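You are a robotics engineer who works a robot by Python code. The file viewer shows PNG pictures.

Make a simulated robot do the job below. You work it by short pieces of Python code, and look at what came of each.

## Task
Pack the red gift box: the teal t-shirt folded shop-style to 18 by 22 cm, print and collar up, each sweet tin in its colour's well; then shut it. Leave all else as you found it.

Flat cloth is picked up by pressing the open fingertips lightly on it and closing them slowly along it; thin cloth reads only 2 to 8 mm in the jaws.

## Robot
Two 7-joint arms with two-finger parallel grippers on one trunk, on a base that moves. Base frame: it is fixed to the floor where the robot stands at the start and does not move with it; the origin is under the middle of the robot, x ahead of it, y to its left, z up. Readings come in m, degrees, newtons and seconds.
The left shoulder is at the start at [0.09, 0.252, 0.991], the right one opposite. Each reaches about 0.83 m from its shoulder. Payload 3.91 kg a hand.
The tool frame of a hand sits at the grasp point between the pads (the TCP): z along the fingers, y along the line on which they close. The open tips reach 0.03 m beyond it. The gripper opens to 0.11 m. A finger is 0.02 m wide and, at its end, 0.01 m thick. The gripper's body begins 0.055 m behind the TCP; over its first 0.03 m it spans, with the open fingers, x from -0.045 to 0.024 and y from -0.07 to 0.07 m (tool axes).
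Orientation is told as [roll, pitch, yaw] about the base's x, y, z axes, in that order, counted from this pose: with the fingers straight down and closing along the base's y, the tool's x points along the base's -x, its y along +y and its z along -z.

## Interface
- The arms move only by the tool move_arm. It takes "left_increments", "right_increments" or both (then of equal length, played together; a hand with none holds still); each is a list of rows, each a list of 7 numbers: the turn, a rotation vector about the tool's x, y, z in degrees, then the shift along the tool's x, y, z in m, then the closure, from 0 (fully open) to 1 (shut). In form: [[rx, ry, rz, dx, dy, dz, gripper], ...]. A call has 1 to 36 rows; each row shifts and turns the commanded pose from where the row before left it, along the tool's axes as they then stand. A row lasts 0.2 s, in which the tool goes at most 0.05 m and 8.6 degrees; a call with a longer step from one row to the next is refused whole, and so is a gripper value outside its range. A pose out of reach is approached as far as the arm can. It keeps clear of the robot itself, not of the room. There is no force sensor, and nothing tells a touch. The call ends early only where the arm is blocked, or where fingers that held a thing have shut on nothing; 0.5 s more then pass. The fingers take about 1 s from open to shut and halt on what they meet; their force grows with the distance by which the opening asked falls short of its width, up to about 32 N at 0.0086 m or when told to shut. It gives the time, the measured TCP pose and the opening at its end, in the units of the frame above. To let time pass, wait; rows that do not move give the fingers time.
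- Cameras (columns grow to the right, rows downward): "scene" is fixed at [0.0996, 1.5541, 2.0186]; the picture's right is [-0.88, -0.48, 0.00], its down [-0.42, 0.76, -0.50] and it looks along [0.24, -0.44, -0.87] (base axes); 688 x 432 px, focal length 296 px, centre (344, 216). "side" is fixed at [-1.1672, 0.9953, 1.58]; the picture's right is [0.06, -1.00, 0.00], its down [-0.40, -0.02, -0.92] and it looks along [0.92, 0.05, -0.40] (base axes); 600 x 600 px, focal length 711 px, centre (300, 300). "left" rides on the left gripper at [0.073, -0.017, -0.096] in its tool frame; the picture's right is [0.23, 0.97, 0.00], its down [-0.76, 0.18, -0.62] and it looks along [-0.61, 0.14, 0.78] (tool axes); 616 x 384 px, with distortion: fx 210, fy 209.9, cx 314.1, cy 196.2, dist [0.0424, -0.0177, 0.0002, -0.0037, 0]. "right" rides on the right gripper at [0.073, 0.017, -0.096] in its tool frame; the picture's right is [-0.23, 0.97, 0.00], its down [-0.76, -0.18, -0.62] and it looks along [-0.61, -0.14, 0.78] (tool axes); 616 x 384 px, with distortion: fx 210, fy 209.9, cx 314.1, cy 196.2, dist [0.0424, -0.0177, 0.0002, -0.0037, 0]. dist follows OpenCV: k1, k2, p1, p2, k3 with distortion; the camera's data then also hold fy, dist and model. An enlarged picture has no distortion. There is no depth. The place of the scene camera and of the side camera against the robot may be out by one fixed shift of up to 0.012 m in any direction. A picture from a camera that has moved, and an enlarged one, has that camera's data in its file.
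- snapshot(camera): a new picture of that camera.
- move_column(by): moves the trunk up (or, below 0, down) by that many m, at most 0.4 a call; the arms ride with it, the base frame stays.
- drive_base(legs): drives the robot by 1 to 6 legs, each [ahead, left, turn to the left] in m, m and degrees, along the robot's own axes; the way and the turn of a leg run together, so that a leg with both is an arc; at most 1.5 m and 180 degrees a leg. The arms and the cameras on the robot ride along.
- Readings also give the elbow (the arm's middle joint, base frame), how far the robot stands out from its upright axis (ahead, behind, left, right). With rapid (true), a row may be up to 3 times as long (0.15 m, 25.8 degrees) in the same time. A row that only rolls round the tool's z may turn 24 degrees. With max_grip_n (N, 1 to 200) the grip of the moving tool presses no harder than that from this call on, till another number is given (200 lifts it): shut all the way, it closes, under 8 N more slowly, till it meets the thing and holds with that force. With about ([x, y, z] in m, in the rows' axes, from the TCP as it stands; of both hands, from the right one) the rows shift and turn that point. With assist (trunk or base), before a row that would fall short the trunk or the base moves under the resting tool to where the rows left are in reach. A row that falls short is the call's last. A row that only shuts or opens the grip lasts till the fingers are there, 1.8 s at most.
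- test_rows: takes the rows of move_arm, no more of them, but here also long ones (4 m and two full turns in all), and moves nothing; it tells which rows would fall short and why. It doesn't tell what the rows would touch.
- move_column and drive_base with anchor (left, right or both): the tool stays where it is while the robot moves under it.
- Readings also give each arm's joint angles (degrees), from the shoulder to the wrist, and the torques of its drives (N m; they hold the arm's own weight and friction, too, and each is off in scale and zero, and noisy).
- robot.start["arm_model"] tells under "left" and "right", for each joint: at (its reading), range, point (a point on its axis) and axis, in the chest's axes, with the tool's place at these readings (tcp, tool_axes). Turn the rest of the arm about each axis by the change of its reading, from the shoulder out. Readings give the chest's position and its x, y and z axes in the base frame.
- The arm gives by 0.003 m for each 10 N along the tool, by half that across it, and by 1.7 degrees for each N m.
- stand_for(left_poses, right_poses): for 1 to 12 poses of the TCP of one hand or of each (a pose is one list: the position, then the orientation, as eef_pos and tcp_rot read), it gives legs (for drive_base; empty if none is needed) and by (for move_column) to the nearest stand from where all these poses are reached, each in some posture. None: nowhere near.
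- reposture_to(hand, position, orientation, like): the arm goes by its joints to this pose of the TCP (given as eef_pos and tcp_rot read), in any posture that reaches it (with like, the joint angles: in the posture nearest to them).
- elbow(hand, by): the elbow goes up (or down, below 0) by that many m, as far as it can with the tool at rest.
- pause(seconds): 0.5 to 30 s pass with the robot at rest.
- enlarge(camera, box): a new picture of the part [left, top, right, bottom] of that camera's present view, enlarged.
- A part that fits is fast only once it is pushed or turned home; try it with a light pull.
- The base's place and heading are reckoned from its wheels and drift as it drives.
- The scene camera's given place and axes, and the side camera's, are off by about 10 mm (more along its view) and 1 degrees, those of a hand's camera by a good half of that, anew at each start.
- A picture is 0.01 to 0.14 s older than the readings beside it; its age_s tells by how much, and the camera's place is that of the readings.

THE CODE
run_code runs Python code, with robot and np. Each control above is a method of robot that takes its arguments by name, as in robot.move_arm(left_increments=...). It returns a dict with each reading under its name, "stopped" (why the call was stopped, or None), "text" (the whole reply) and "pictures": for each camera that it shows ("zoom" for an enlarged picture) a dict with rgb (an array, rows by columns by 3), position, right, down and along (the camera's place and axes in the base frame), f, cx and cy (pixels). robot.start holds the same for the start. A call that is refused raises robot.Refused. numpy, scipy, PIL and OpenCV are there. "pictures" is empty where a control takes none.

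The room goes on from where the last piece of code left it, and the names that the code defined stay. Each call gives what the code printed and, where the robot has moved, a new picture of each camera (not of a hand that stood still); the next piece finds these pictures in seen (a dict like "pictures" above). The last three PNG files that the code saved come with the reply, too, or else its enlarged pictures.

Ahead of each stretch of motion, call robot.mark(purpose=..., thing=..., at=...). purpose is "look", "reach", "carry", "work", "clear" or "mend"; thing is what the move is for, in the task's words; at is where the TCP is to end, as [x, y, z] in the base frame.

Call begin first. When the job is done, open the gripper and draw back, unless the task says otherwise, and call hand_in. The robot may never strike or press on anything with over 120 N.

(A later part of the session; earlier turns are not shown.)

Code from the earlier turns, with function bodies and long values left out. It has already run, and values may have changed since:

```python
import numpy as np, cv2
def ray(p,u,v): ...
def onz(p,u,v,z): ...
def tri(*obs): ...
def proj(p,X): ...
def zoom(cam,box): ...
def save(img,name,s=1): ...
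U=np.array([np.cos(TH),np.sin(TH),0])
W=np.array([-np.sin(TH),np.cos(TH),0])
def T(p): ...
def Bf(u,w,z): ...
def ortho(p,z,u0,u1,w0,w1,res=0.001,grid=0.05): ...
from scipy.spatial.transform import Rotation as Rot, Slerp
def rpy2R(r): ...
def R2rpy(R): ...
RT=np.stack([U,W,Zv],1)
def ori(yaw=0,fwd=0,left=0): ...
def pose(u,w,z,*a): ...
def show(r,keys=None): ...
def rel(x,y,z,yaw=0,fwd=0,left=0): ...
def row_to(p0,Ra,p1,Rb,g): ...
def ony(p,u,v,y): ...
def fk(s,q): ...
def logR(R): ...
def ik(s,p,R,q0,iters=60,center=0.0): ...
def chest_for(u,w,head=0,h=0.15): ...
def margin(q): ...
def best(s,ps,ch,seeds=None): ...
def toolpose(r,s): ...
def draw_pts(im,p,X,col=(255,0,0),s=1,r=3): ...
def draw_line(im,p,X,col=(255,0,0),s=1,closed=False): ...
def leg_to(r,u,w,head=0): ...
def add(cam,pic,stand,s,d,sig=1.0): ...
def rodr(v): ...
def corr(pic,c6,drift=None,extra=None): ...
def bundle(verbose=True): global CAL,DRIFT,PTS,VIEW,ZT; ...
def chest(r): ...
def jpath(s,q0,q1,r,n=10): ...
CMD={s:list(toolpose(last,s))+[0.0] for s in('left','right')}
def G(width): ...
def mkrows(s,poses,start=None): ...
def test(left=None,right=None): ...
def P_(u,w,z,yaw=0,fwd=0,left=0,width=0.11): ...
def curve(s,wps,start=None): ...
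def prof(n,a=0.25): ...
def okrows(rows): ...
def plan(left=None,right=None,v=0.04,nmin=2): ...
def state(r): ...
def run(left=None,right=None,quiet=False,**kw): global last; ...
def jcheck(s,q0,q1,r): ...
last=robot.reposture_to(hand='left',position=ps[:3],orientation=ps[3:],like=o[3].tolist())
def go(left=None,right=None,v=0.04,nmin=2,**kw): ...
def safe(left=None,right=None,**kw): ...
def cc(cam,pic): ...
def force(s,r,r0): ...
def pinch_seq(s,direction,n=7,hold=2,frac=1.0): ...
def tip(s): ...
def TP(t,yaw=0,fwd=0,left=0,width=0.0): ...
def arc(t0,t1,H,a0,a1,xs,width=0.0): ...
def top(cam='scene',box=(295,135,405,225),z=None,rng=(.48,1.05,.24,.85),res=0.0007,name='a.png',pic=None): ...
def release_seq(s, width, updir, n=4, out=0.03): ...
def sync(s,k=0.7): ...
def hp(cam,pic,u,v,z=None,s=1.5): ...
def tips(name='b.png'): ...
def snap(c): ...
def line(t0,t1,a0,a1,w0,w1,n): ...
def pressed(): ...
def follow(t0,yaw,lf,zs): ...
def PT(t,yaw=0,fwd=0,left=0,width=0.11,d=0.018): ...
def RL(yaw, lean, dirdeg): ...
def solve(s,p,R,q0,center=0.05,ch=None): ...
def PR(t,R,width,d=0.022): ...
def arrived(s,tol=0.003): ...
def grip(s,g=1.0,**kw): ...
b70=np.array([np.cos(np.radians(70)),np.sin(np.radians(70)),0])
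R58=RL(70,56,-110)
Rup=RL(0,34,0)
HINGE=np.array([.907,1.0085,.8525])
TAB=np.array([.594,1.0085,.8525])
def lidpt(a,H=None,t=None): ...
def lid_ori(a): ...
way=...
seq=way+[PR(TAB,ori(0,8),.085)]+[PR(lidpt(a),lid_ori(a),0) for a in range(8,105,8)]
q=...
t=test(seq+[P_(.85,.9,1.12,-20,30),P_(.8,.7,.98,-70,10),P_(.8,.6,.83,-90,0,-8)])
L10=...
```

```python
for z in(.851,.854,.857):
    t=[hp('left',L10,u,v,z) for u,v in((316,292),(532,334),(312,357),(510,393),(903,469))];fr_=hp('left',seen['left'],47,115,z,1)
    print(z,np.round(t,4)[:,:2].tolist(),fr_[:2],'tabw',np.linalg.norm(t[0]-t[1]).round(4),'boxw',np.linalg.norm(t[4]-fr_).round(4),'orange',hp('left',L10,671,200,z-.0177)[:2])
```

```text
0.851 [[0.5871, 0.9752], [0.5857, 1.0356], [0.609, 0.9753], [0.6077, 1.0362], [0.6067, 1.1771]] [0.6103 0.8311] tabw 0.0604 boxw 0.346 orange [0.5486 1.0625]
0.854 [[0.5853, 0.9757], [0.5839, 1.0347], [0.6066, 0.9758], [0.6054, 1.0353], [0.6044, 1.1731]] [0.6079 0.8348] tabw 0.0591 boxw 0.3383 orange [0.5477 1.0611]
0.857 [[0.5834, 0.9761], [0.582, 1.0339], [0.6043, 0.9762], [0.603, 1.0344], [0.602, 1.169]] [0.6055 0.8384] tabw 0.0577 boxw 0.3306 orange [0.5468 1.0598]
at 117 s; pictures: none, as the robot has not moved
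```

```python
HINGE=np.array([.9065,1.0055,.849]);TAB=np.array([.593,1.0055,.850])
sync('left',.7)
go(left=[PR(TAB,ori(0,8),.08)],v=0.015)
if arrived('left'):
    robot.mark(purpose='work',thing='red gift box lid',at=PR(lidpt(100),lid_ori(100),0)[0].tolist())
    grip('left',max_grip_n=10);r_free=last
    if 0.055<last['left_gripper_width']<0.064:
        run(left=[PR(lidpt(a),lid_ori(a),0) for a in(0.5,1.5,3,5,7)]);print(force('left',last,r_free))
save(zoom('side',[170,260,370,400]),'a.png',1.4)
```

```text
every row is in reach
left [0.59   1.0054 0.8716] err mm [ 0.  -0.1 -0.2] rot err [-0.1  0.1  0.1] w 0.0799 q [131.2, 104.2, -117.9, 132.9, 73.8, -75.3, 31.3] tau [2.29, -3.52, 3.95, 1.9, -0.01, 0.3, -0.04]
right [0.7602 0.2704 0.9193] err mm [ 0.2  0.4 -0.7] rot err [0.2 0.2 0.1] w 0.0338 q [119.8, 58.3, -98.6, 107.2, 95.4, -77.7, -42.3] tau [19.06, -0.25, 5.66, -0.07, 0.04, 0.06, -0.05]
stopped None t 118.3 chest z 1.1445
off by 0.0002
left [0.5899 1.0056 0.8715] err mm [ 0.   0.1 -0.3] rot err [-0.1  0.1  0.1] w 0.0598 q [131.2, 104.2, -117.9, 132.8, 73.8, -75.3, 31.3] tau [2.58, -4.01, 3.92, 1.85, 0.0, 0.27, 0.06]
right [0.7602 0.2704 0.9192] err mm [ 0.2  0.4 -0.8] rot err [0.2 0.2 0.1] w 0.0338 q [119.8, 58.3, -98.6, 107.2, 95.4, -77.7, -42.3] tau [18.99, -0.22, 5.82, -0.25, 0.04, 0.07, -0.01]
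stopped None t 120.1 chest z 1.1445
left [0.5926 1.0051 0.9096] err mm [ 0.2 -0.4 -0.4] rot err [ 0.   0.4 -0.3] w 0.0599 q [136.3, 104.8, -114.7, 133.7, 78.7, -82.7, 30.1] tau [2.92, -5.36, 4.57, 1.23, 0.07, 0.05, 0.23]
right [0.7602 0.2703 0.919 ] err mm [ 0.2  0.3 -1. ] rot err [0.3 0.2 0.1] w 0.0338 q [119.6, 58.2, -98.8, 107.0, 95.3, -77.5, -42.4] tau [19.49, -0.21, 5.71, 0.08, 0.04, -0.01, -0.03]
stopped None t 121.4 chest z 1.146
[-6.9  0.8  3.3]
at 121 s; pictures: scene, left, side, a.png
```

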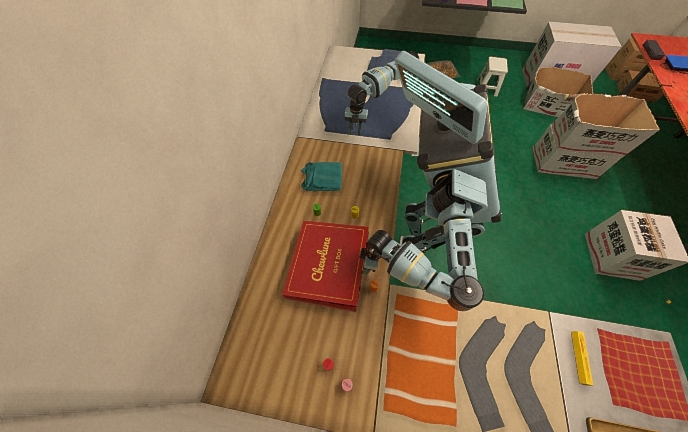

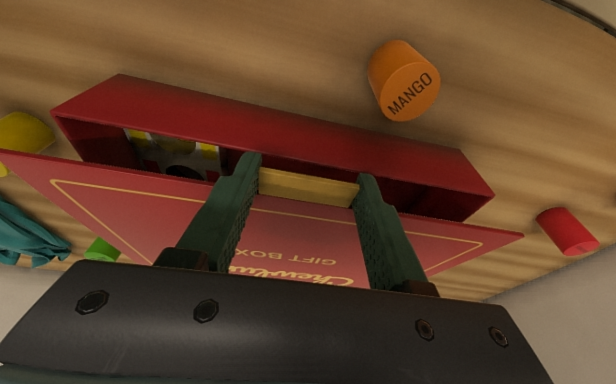

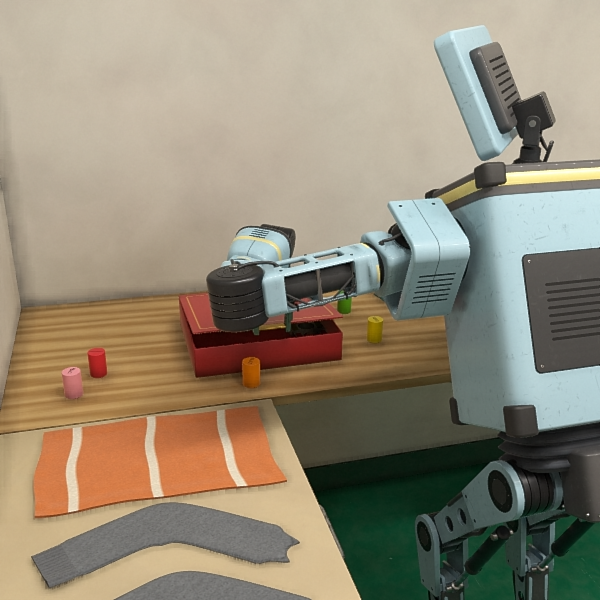

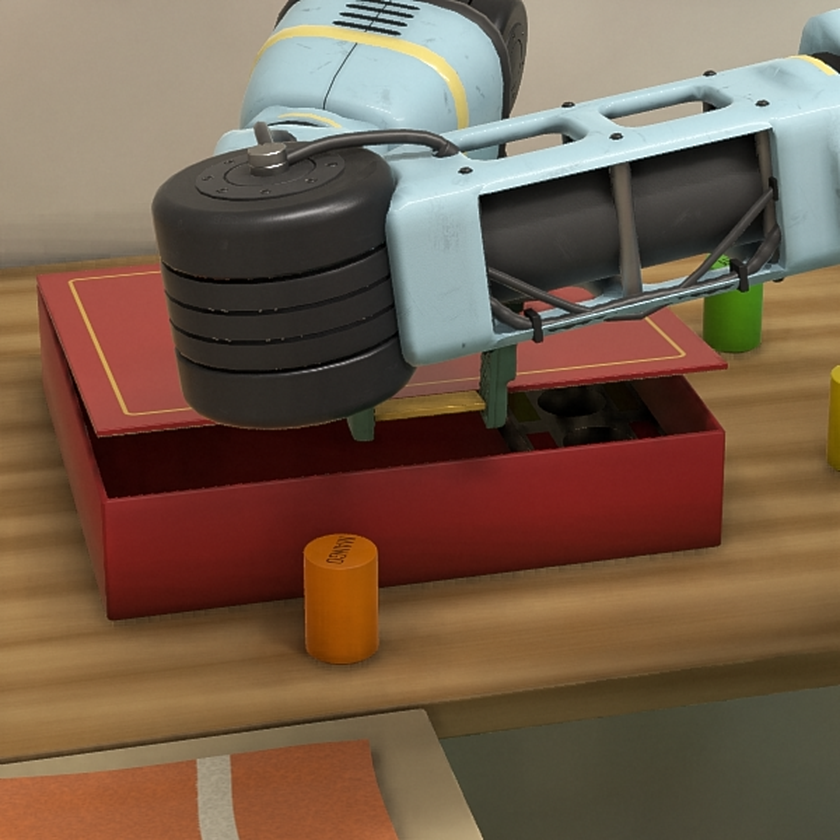

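```python
an=7+(93-7)*prof(20,0.2)
safe(left=[PR(lidpt(a),lid_ori(a),0) for a in an])
save(zoom('scene',[245,205,390,320]),'a.png',1.5);save(zoom('side',[160,150,380,400]),'b.png',1.4)
```

```text
every row is in reach
left [0.9097 1.0069 1.1772] err mm [ 0.8  1.4 -0.9] rot err [-0.1  0.3 -0.2] w 0.0599 q [140.4, 62.6, -92.0, 83.0, 83.4, -70.0, 21.7] tau [13.01, -5.55, 6.25, 0.01, -0.5, 2.0, -0.01]
right [0.7605 0.2707 0.9192] err mm [ 0.5  0.7 -0.8] rot err [0.2 0.2 0.1] w 0.0338 q [119.7, 58.2, -98.7, 107.1, 95.3, -77.6, -42.3] tau [18.71, -0.05, 5.66, -0.2, 0.05, 0.05, -0.04]
stopped None t 125.8 chest z 1.1453
at 126 s; pictures: scene, left, side, a.png, b.png
```

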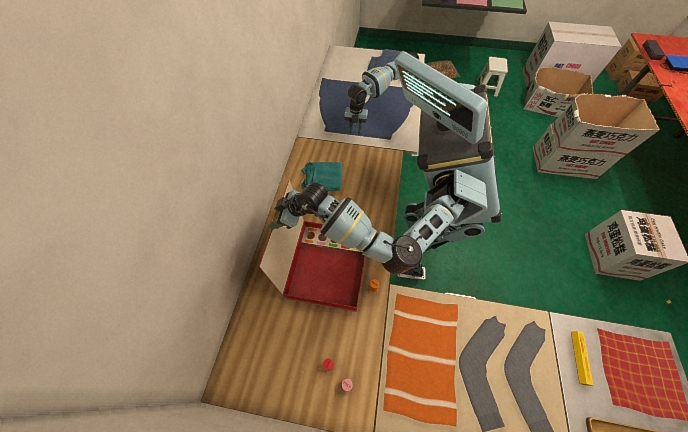

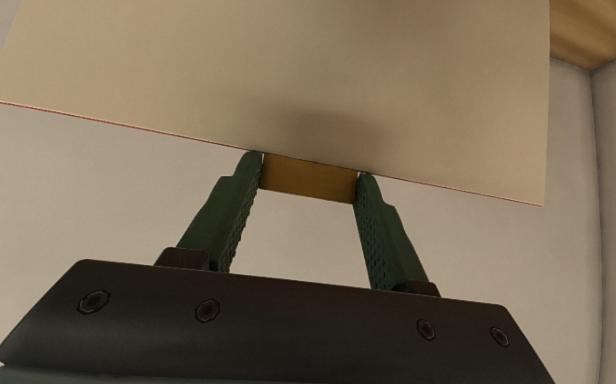

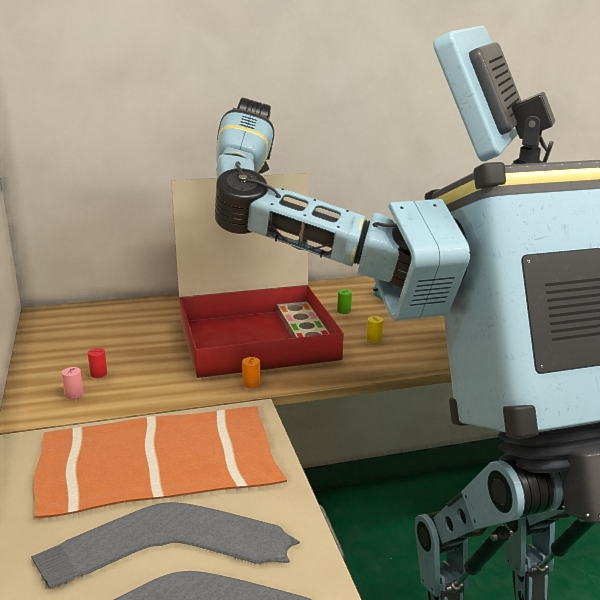

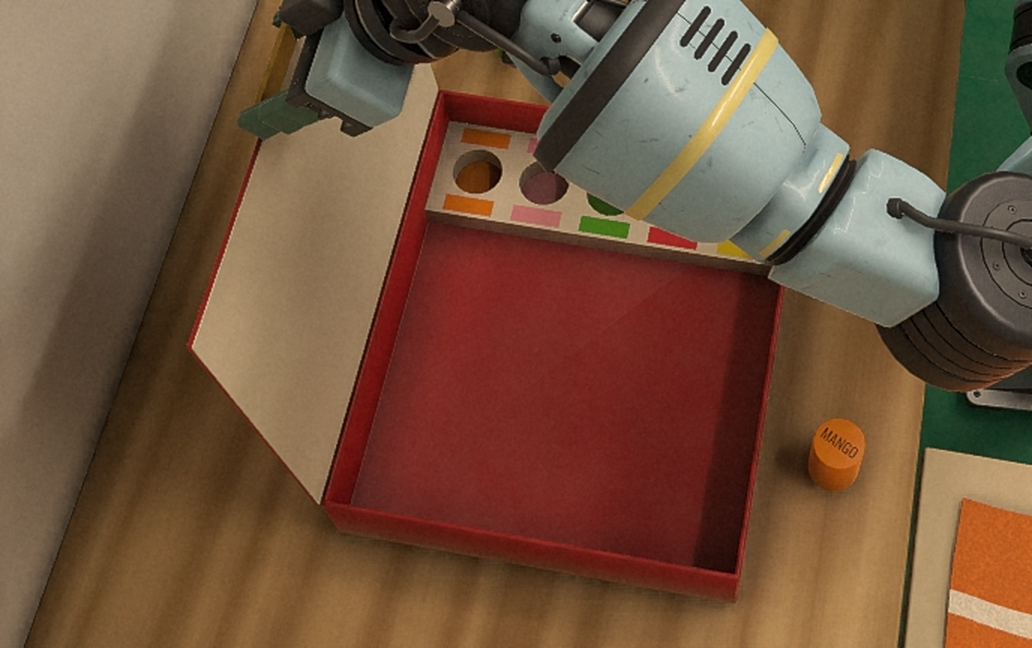

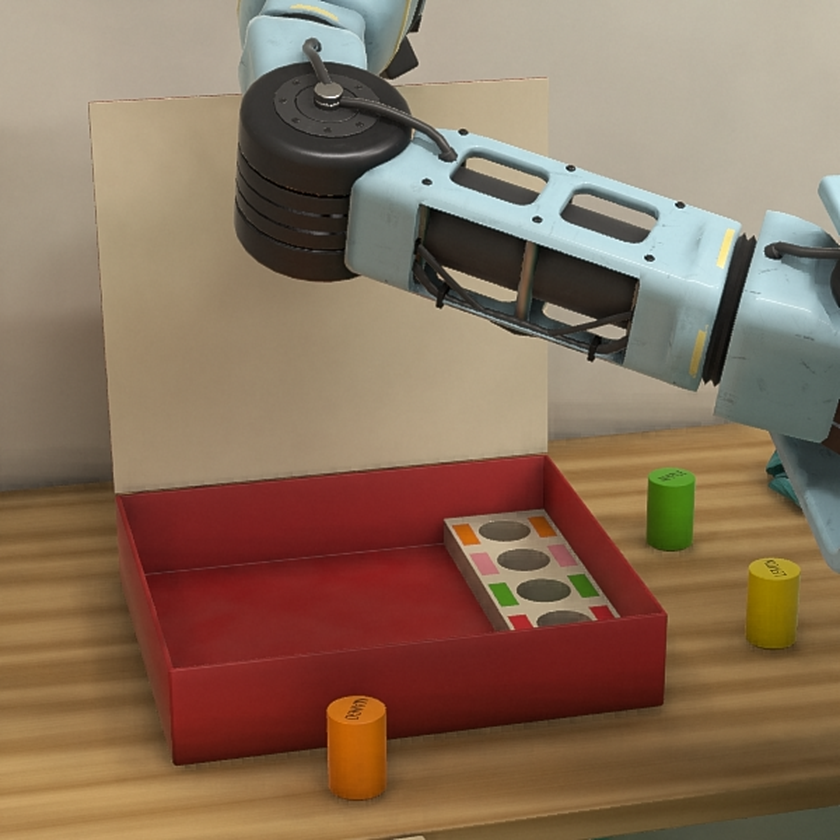

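```python
r93=last
for a0,a1 in((93,97),(97,101)):
    run(left=[PR(lidpt(a),lid_ori(a),0) for a in np.linspace(a0,a1,4)[1:]],quiet=True)
    e=T(toolpose(last,'left')[0]-CMD['left'][0]);print(a1,e*1000,last['left_joint torques'],force('left',last,r93),last['left_gripper_width'])
    if e[0]<-0.0015: break
save(zoom('left',[220,100,420,240]),'a.png',1.2);save(zoom('side',[160,150,380,400]),'b.png',1.4)
```

```text
97 [ 0.8796  1.1223 -0.7248] [12.46, -5.6, 5.2, 0.53, -0.2, 1.68, 0.18] [2.1 0.9 1.6] 0.0599
101 [ 0.3167  1.2358 -0.3373] [13.51, -6.04, 4.97, 0.62, -0.32, 1.43, 0.11] [2.  1.2 0.5] 0.0599
at 128 s; pictures: scene, left, side, a.png, b.png
```

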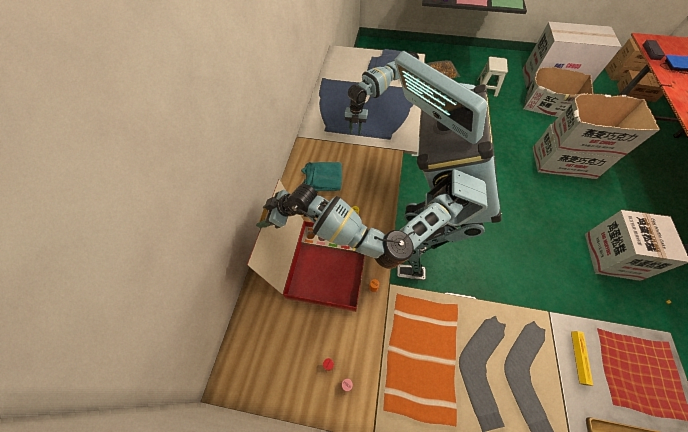

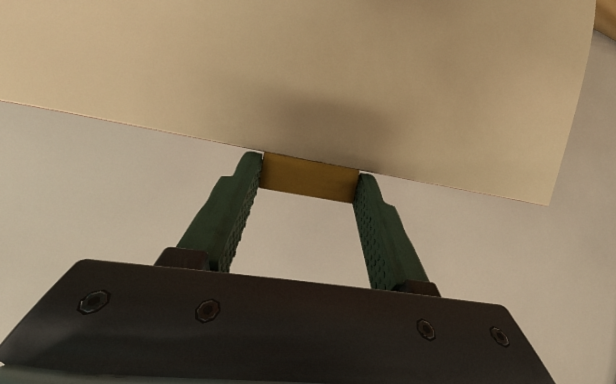

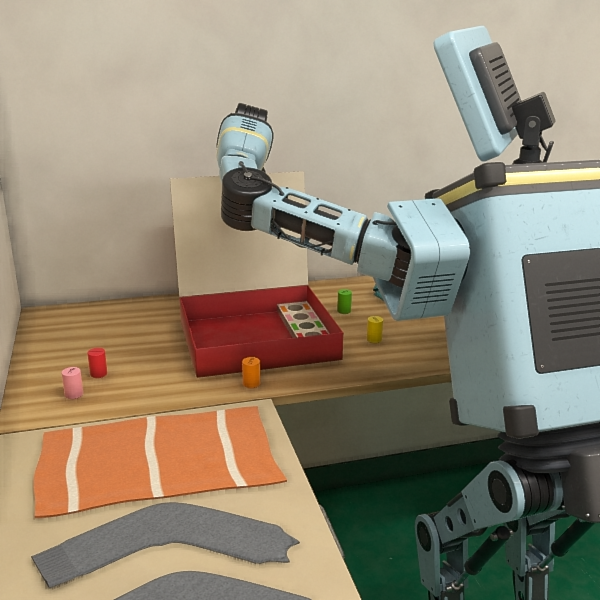

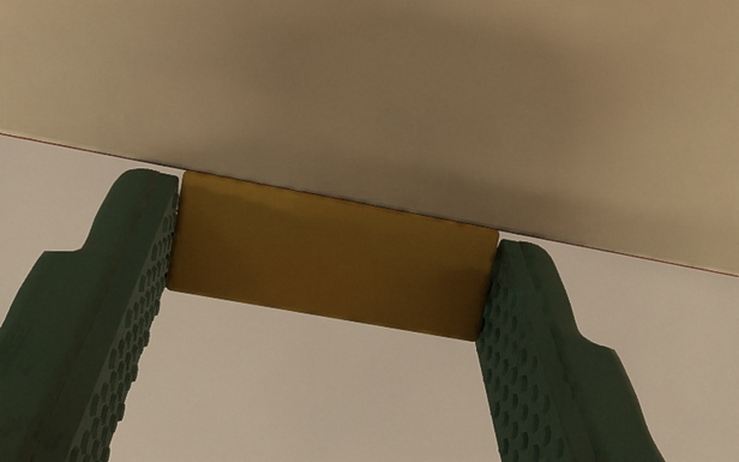

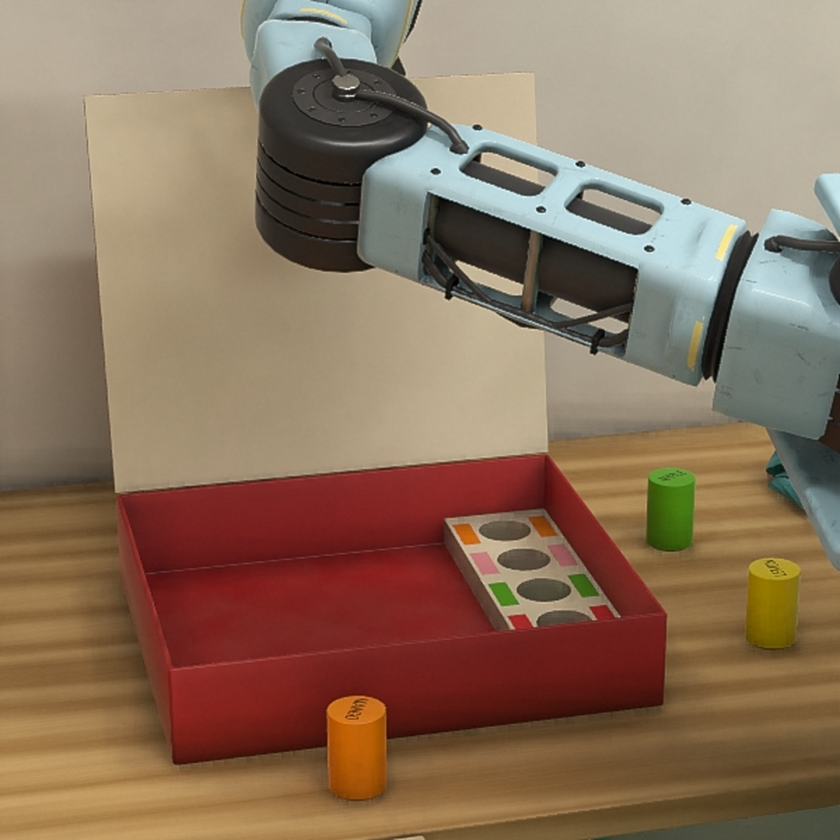

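```python
def boxshift(ref):
    cur=zoom('side',[190,345,245,385])['rgb'].astype(np.float32).mean(2)
    return cur if ref is None else np.round(cv2.phaseCorrelate(ref,cur)[0],1)
ref=boxshift(None);LA=101
for a1 in(104,107,110):
    run(left=[PR(lidpt(a),lid_ori(a),0) for a in np.linspace(LA,a1,3)[1:]],quiet=True);LA=a1
    e=T(toolpose(last,'left')[0]-CMD['left'][0]);bs=boxshift(ref);print(a1,e*1000,last['left_joint torques'],force('left',last,r93),last['left_gripper_width'],bs)
    if e[0]<-0.0007 or np.abs(bs).max()>2.5: break
save(zoom('left',[220,100,420,240]),'a.png',1.2);save(zoom('side',[160,150,380,400]),'b.png',1.4)
```

```text
104 [ 0.3061  0.9233 -0.1524] [13.12, -5.54, 4.74, 0.36, -0.28, 1.2, -0.04] [2.2 0.5 1.1] 0.0599 [-0.  -0.2]
107 [-0.1974  0.7442 -0.0262] [13.32, -4.06, 4.73, 0.55, -0.15, 1.46, 0.07] [8.9 0.2 0.9] 0.0599 [ 0.  -0.2]
110 [-1.3693  0.9852  1.1289] [12.71, -4.49, 4.62, 0.46, -0.05, 1.11, -0.03] [6.8 0.3 1.5] 0.0599 [-0. -0.]
at 130 s; pictures: scene, left, side, a.png, b.png
```

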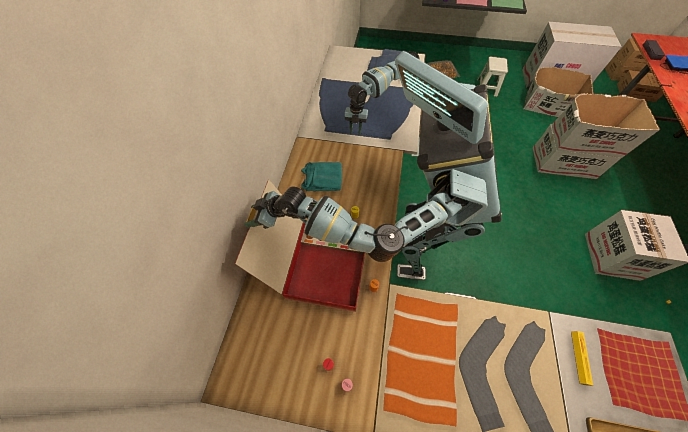

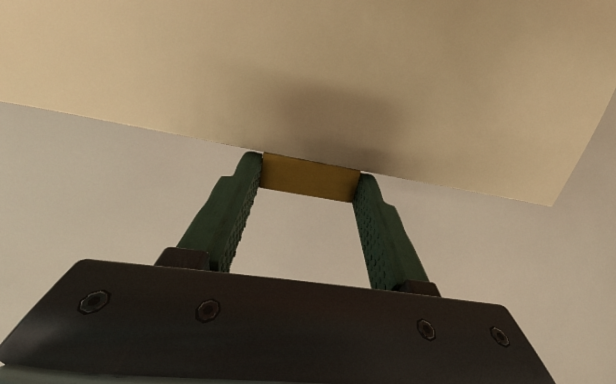

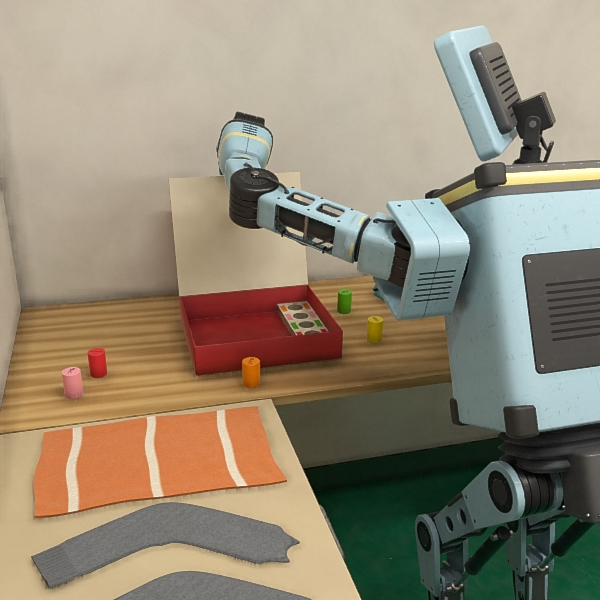

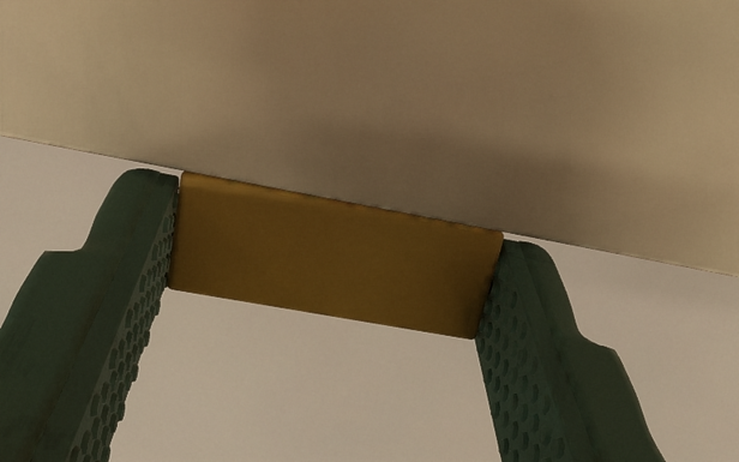

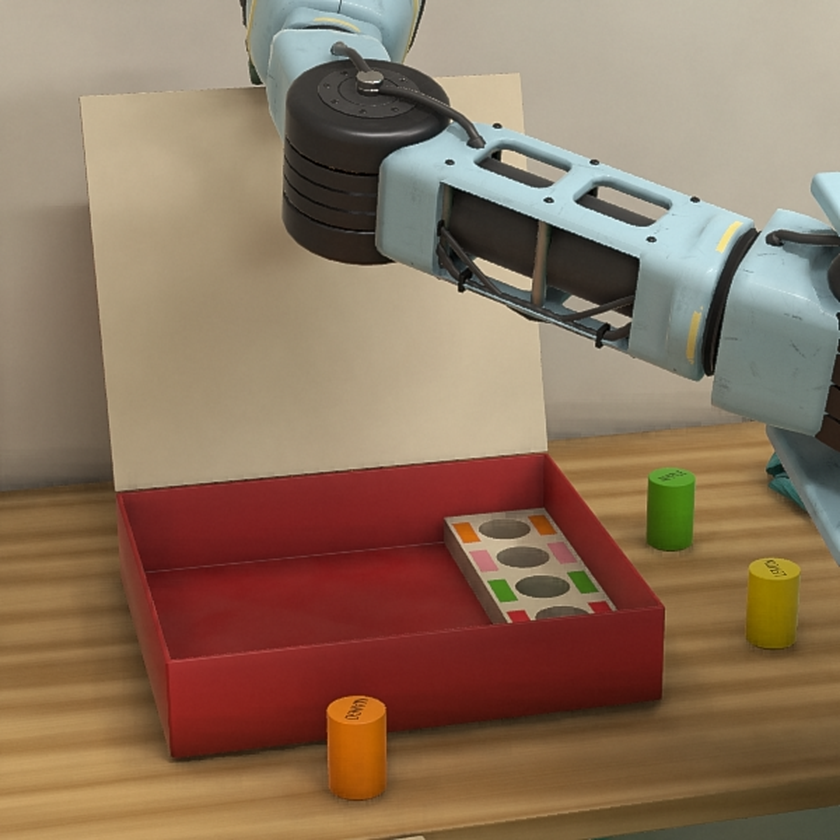

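```python
run(left=[PR(lidpt(a),lid_ori(a),0) for a in(109,108)],quiet=True)
robot.mark(purpose='clear',thing='red gift box lid',at=Bf(.88,.95,1.2).tolist())
grip('left',G(.08))
save(zoom('side',[160,150,380,400]),'b.png',1.4)
```

```text
left [0.9883 1.0065 1.1598] err mm [ 0.8  1.  -1.2] rot err [-0.  -0.1 -0. ] w 0.0799 q [134.3, 53.8, -92.5, 68.4, 81.5, -56.4, 17.7] tau [13.34, -4.97, 4.23, -0.05, 0.03, 0.74, 0.02]
right [0.76   0.2704 0.9192] err mm [ 0.   0.4 -0.8] rot err [0.2 0.2 0.1] w 0.0338 q [119.7, 58.2, -98.7, 107.1, 95.3, -77.5, -42.4] tau [19.24, -0.1, 5.48, -0.12, 0.08, 0.03, 0.0]
stopped None t 131.4 chest z 1.1456
at 131 s; pictures: scene, left, side, b.png
```

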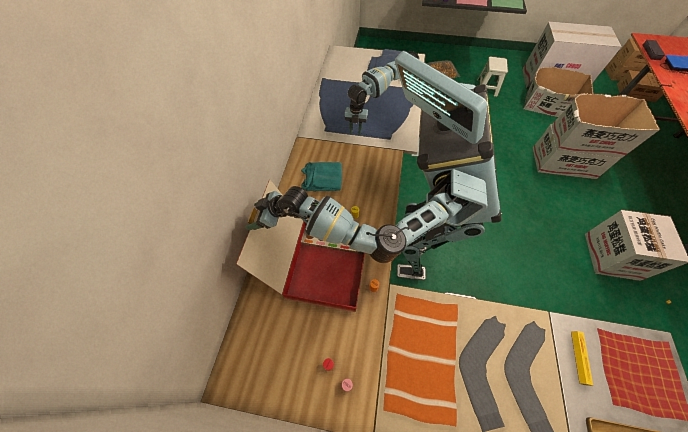

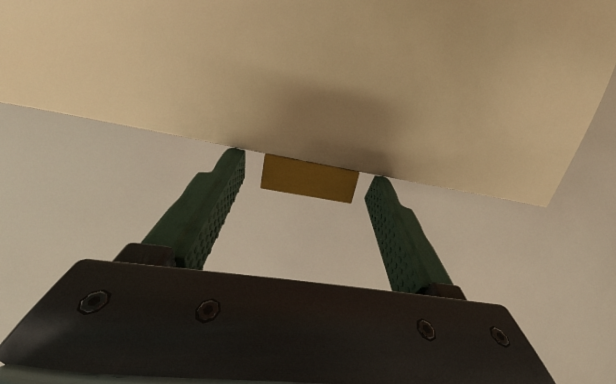

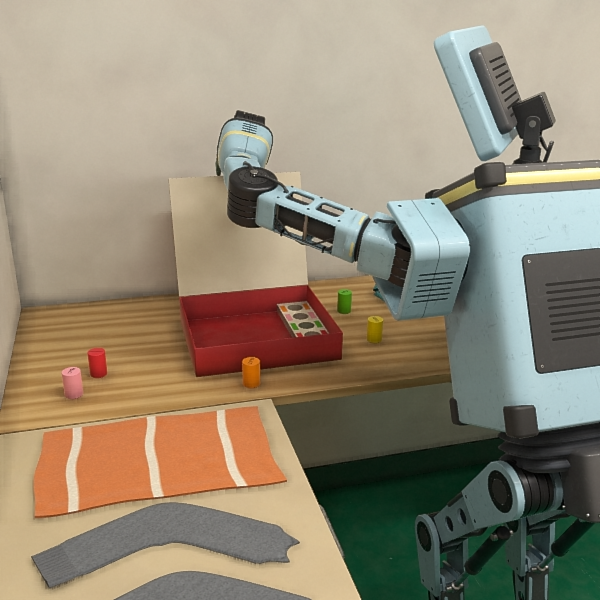

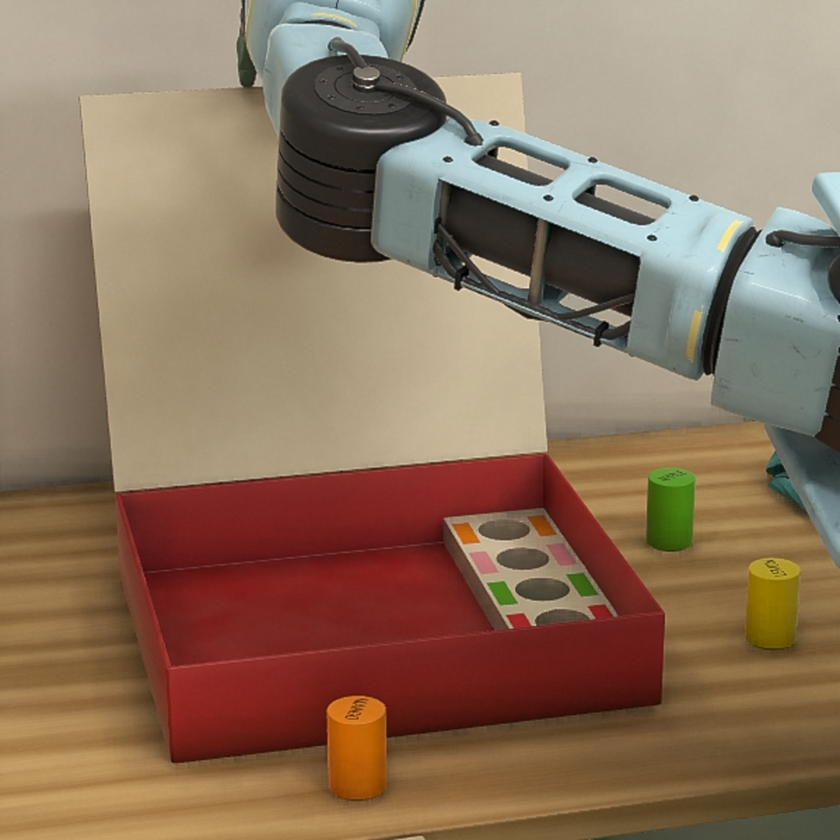

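```python
PA=9.0
def oriP(side,fwd=0,out=8,pa=PA):
    sg=1 if side=='left' else -1
    return RT@Rot.from_euler('z',pa,degrees=True).as_matrix()@RT.T@ori(-90*sg,fwd,-out*sg)
def TQ(t,R,width=0): return (Bf(*t)-0.03*R[:,2],R,G(width))
sync('left',.5);sync('right',.5)
robot.mark(purpose='reach',thing='teal t-shirt',at=Bf(.812,.595,.82).tolist())
go(left=[PR((.95,1.0,1.185),ori(0,45),.07),P_(.82,.88,1.10,-25,22,-2,.05),P_(.80,.68,.95,-65,5,-6,.034),TQ((.808,.598,.845),oriP('left'),.034)],
   right=[P_(.80,.33,.92,95,0,8,.034),TQ((.835,.415,.85),oriP('right'),.034)],v=0.045)
L11=zoom('left',[170,20,616,290]);R11=zoom('right',[0,10,446,280])
save(np.hstack([L11['rgb'],R11['rgb']]),'b.png',1.5)
pl_=cc('left',snap('left'));pr_=cc('right',snap('right'))
save(np.hstack([ortho(p,z,.74,1.04,.38,.66,0.0005,0.02) for p,z in((pl_,.793),(pr_,.80))]),'a.png')
```

```text
every row is in reach
left [0.8074 0.6014 0.8757] err mm [ 0.  -0.7  1. ] rot err [-0.   0.3 -0.1] w 0.0349 q [115.9, 20.5, -101.1, 87.4, 92.0, -70.8, -14.6] tau [14.38, -0.14, 4.79, 0.62, 0.03, 0.18, -0.02]
right [0.8356 0.4113 0.879 ] err mm [-0.   0.5 -0.7] rot err [ 0.  -0.1 -0. ] w 0.0338 q [113.4, 30.6, -96.6, 84.6, 93.5, -75.8, -45.9] tau [24.66, 0.45, 5.43, 0.35, 0.03, 0.03, 0.02]
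stopped None t 135.6 chest z 1.1447
at 136 s; pictures: scene, right, left, side, b.png, a.png
```

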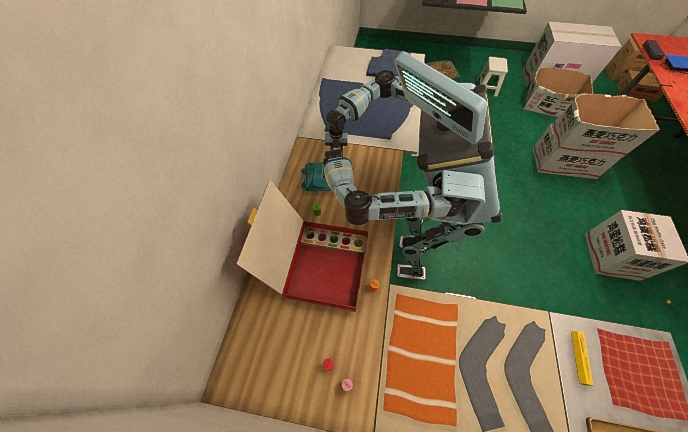

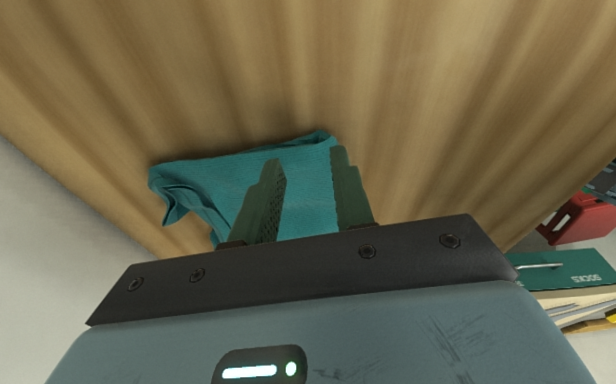

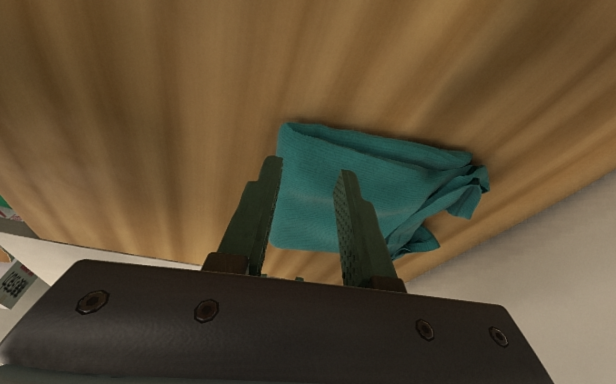

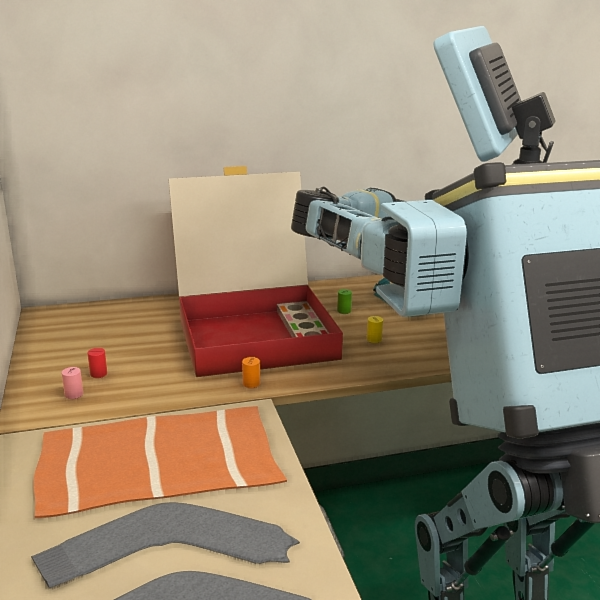

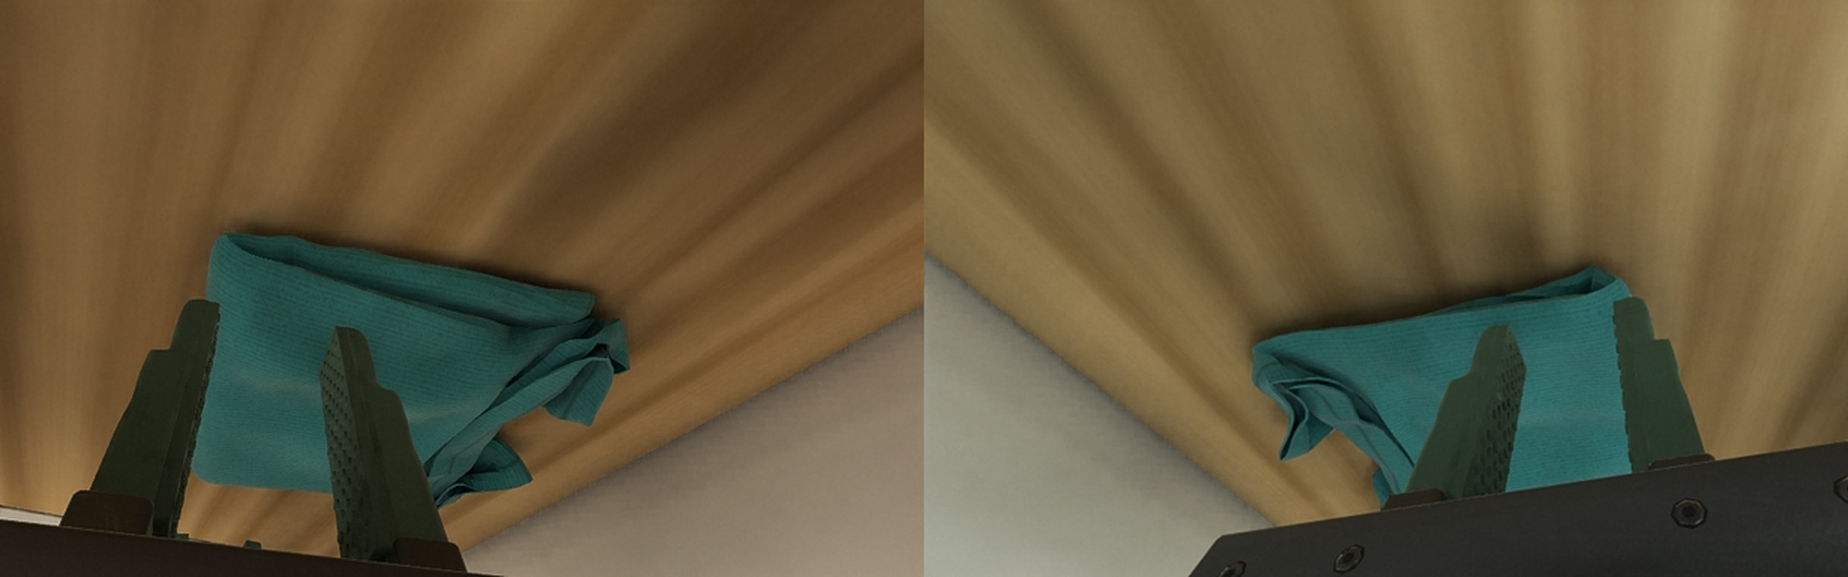

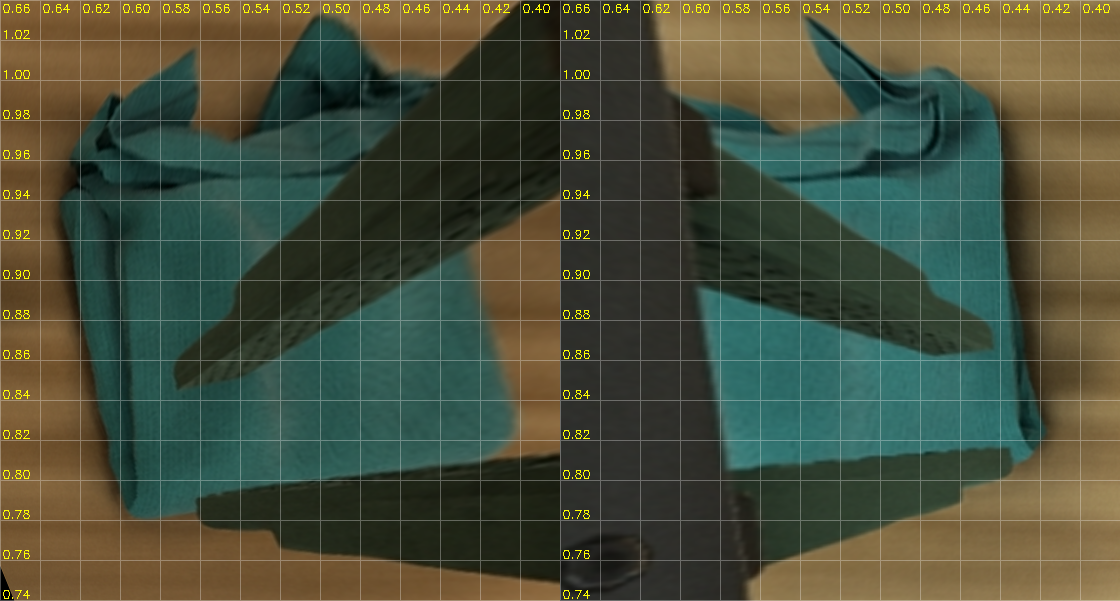

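```python
r_free=last
go(left=[TQ((.805,.588,.812),oriP('left'),.034),TQ((.805,.588,.7825),oriP('left'),.034)],right=[TQ((.835,.440,.82),oriP('right'),.034),TQ((.835,.440,.7895),oriP('right'),.034)],v=0.012)
ez=pressed();tips()
```

```text
every row is in reach
left [0.8037 0.5918 0.815 ] err mm [-0.7 -0.3  2.8] rot err [-0.2 -0.2 -0.2] w 0.0322 q [110.6, 17.8, -104.4, 83.9, 87.6, -65.2, -14.3] tau [13.21, -0.09, 3.5, 0.68, 0.03, -0.06, 0.04]
right [0.8363 0.4369 0.825 ] err mm [0.7 1.1 5.8] rot err [ 0.  -0.3  0.1] w 0.0337 q [108.4, 25.8, -98.6, 79.8, 90.3, -70.8, -45.5] tau [18.05, 0.31, 2.87, -0.2, -0.23, 0.1, 0.04]
stopped None t 138.0 chest z 1.1451
{'left': array([ 0.6, -0.5,  2.5]), 'right': array([-2.5, -2.2, 13.3])} {'left': np.float64(0.0028), 'right': np.float64(0.0058)}
at 139 s; pictures: scene, right, left, side, b.png
```

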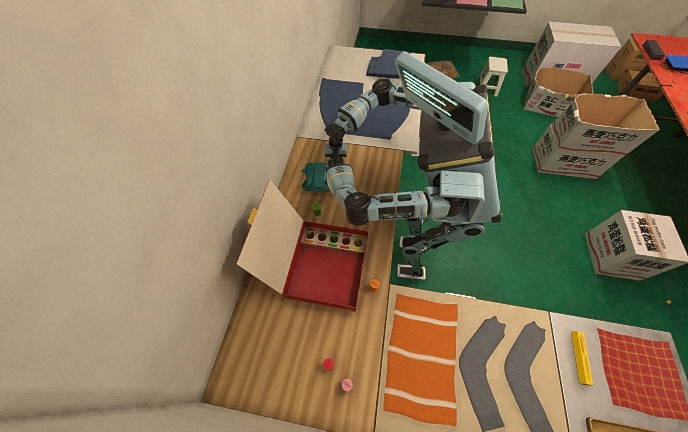

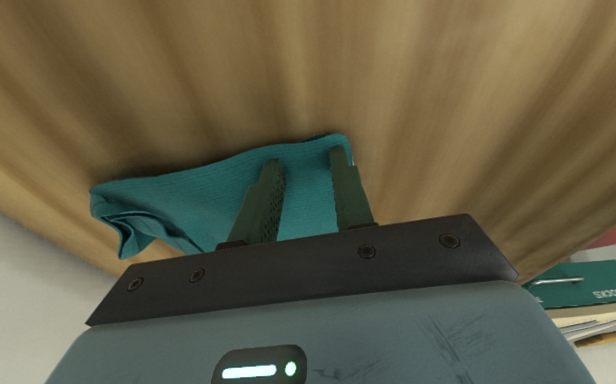

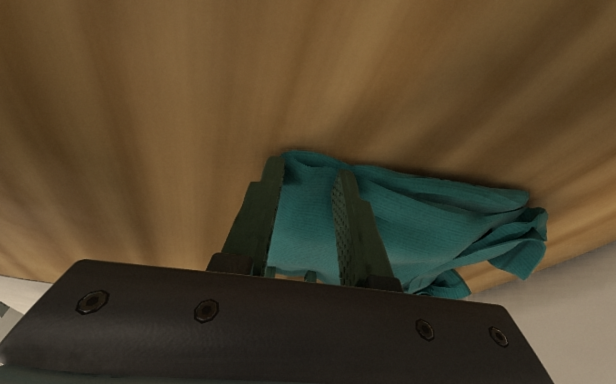

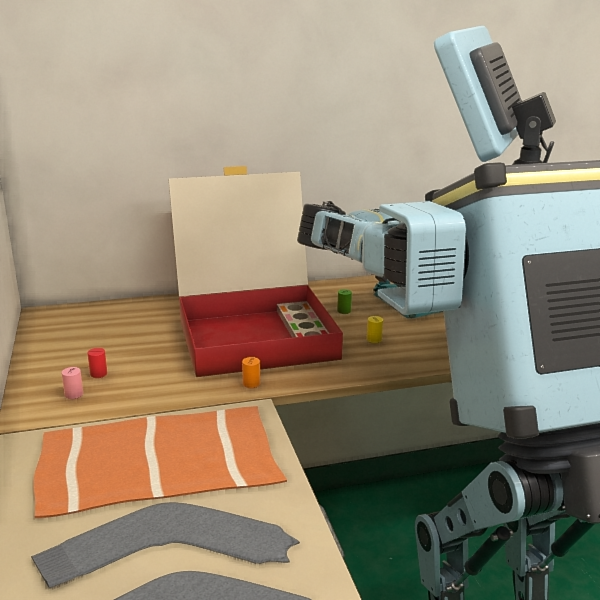

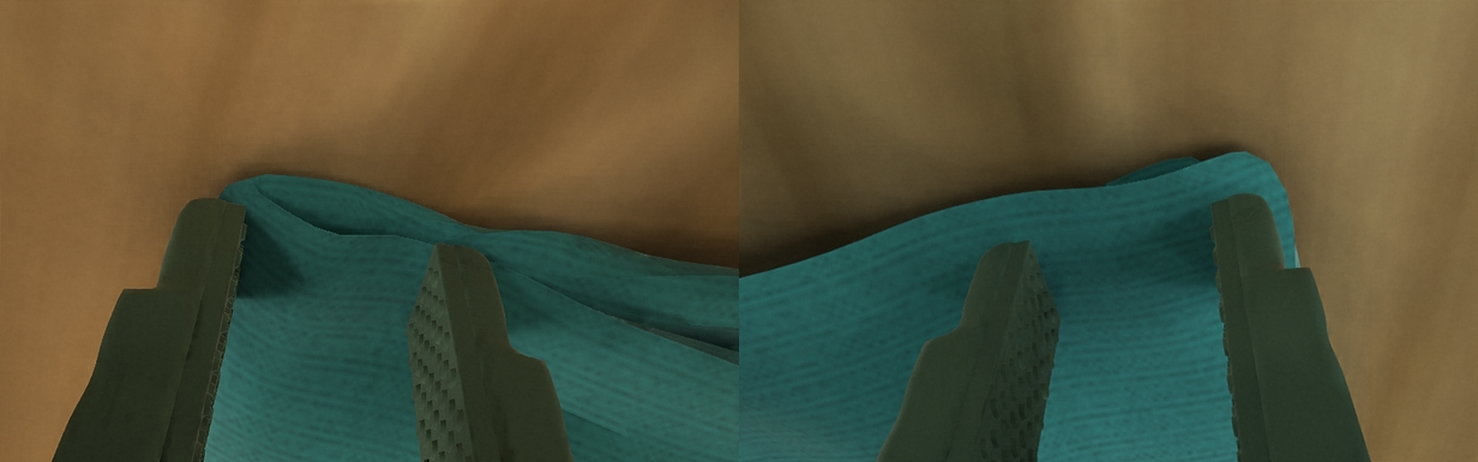

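```python
Rr=oriP('right')
run(right=[TQ((.835,.440,.802),Rr,.034),TQ((.832,.438,.808),Rr,.034),TQ((.828,.435,.803),Rr,.034),TQ((.828,.435,.796),Rr,.034),TQ((.828,.435,.792),Rr,.034)],quiet=True)
ez=pressed();tips('a.png')
if ez['right']>0.001:
    AX=np.cos(np.radians(PA))*U+np.sin(np.radians(PA))*W
    robot.mark(purpose='work',thing='teal t-shirt',at=Bf(.79,.59,.815).tolist())
    run(left=pinch_seq('left',-AX,8),right=pinch_seq('right',-AX,8));tips('b.png')
```

```text
{'left': array([-0.1,  2.3,  3.5]), 'right': array([-0.9, -0.9,  7.1])} {'left': np.float64(0.003), 'right': np.float64(0.0028)}
left [0.7905 0.5892 0.8155] err mm [ 1.  -0.5  3.3] rot err [-0.   0.2  0.4] w 0.0092 q [110.5, 18.3, -104.4, 86.9, 86.5, -65.5, -11.1] tau [12.68, -1.3, 3.4, 1.26, 0.22, -0.05, -0.03]
right [0.8154 0.4296 0.8248] err mm [1.6 1.1 3.1] rot err [ 0.1 -0.4 -0.3] w 0.0074 q [108.7, 29.0, -99.5, 86.3, 88.8, -70.0, -41.8] tau [20.19, 0.45, 3.97, 1.05, 0.17, -0.26, -0.02]
stopped None t 151.6 chest z 1.1461
at 152 s; pictures: scene, right, left, side, a.png, b.png
```

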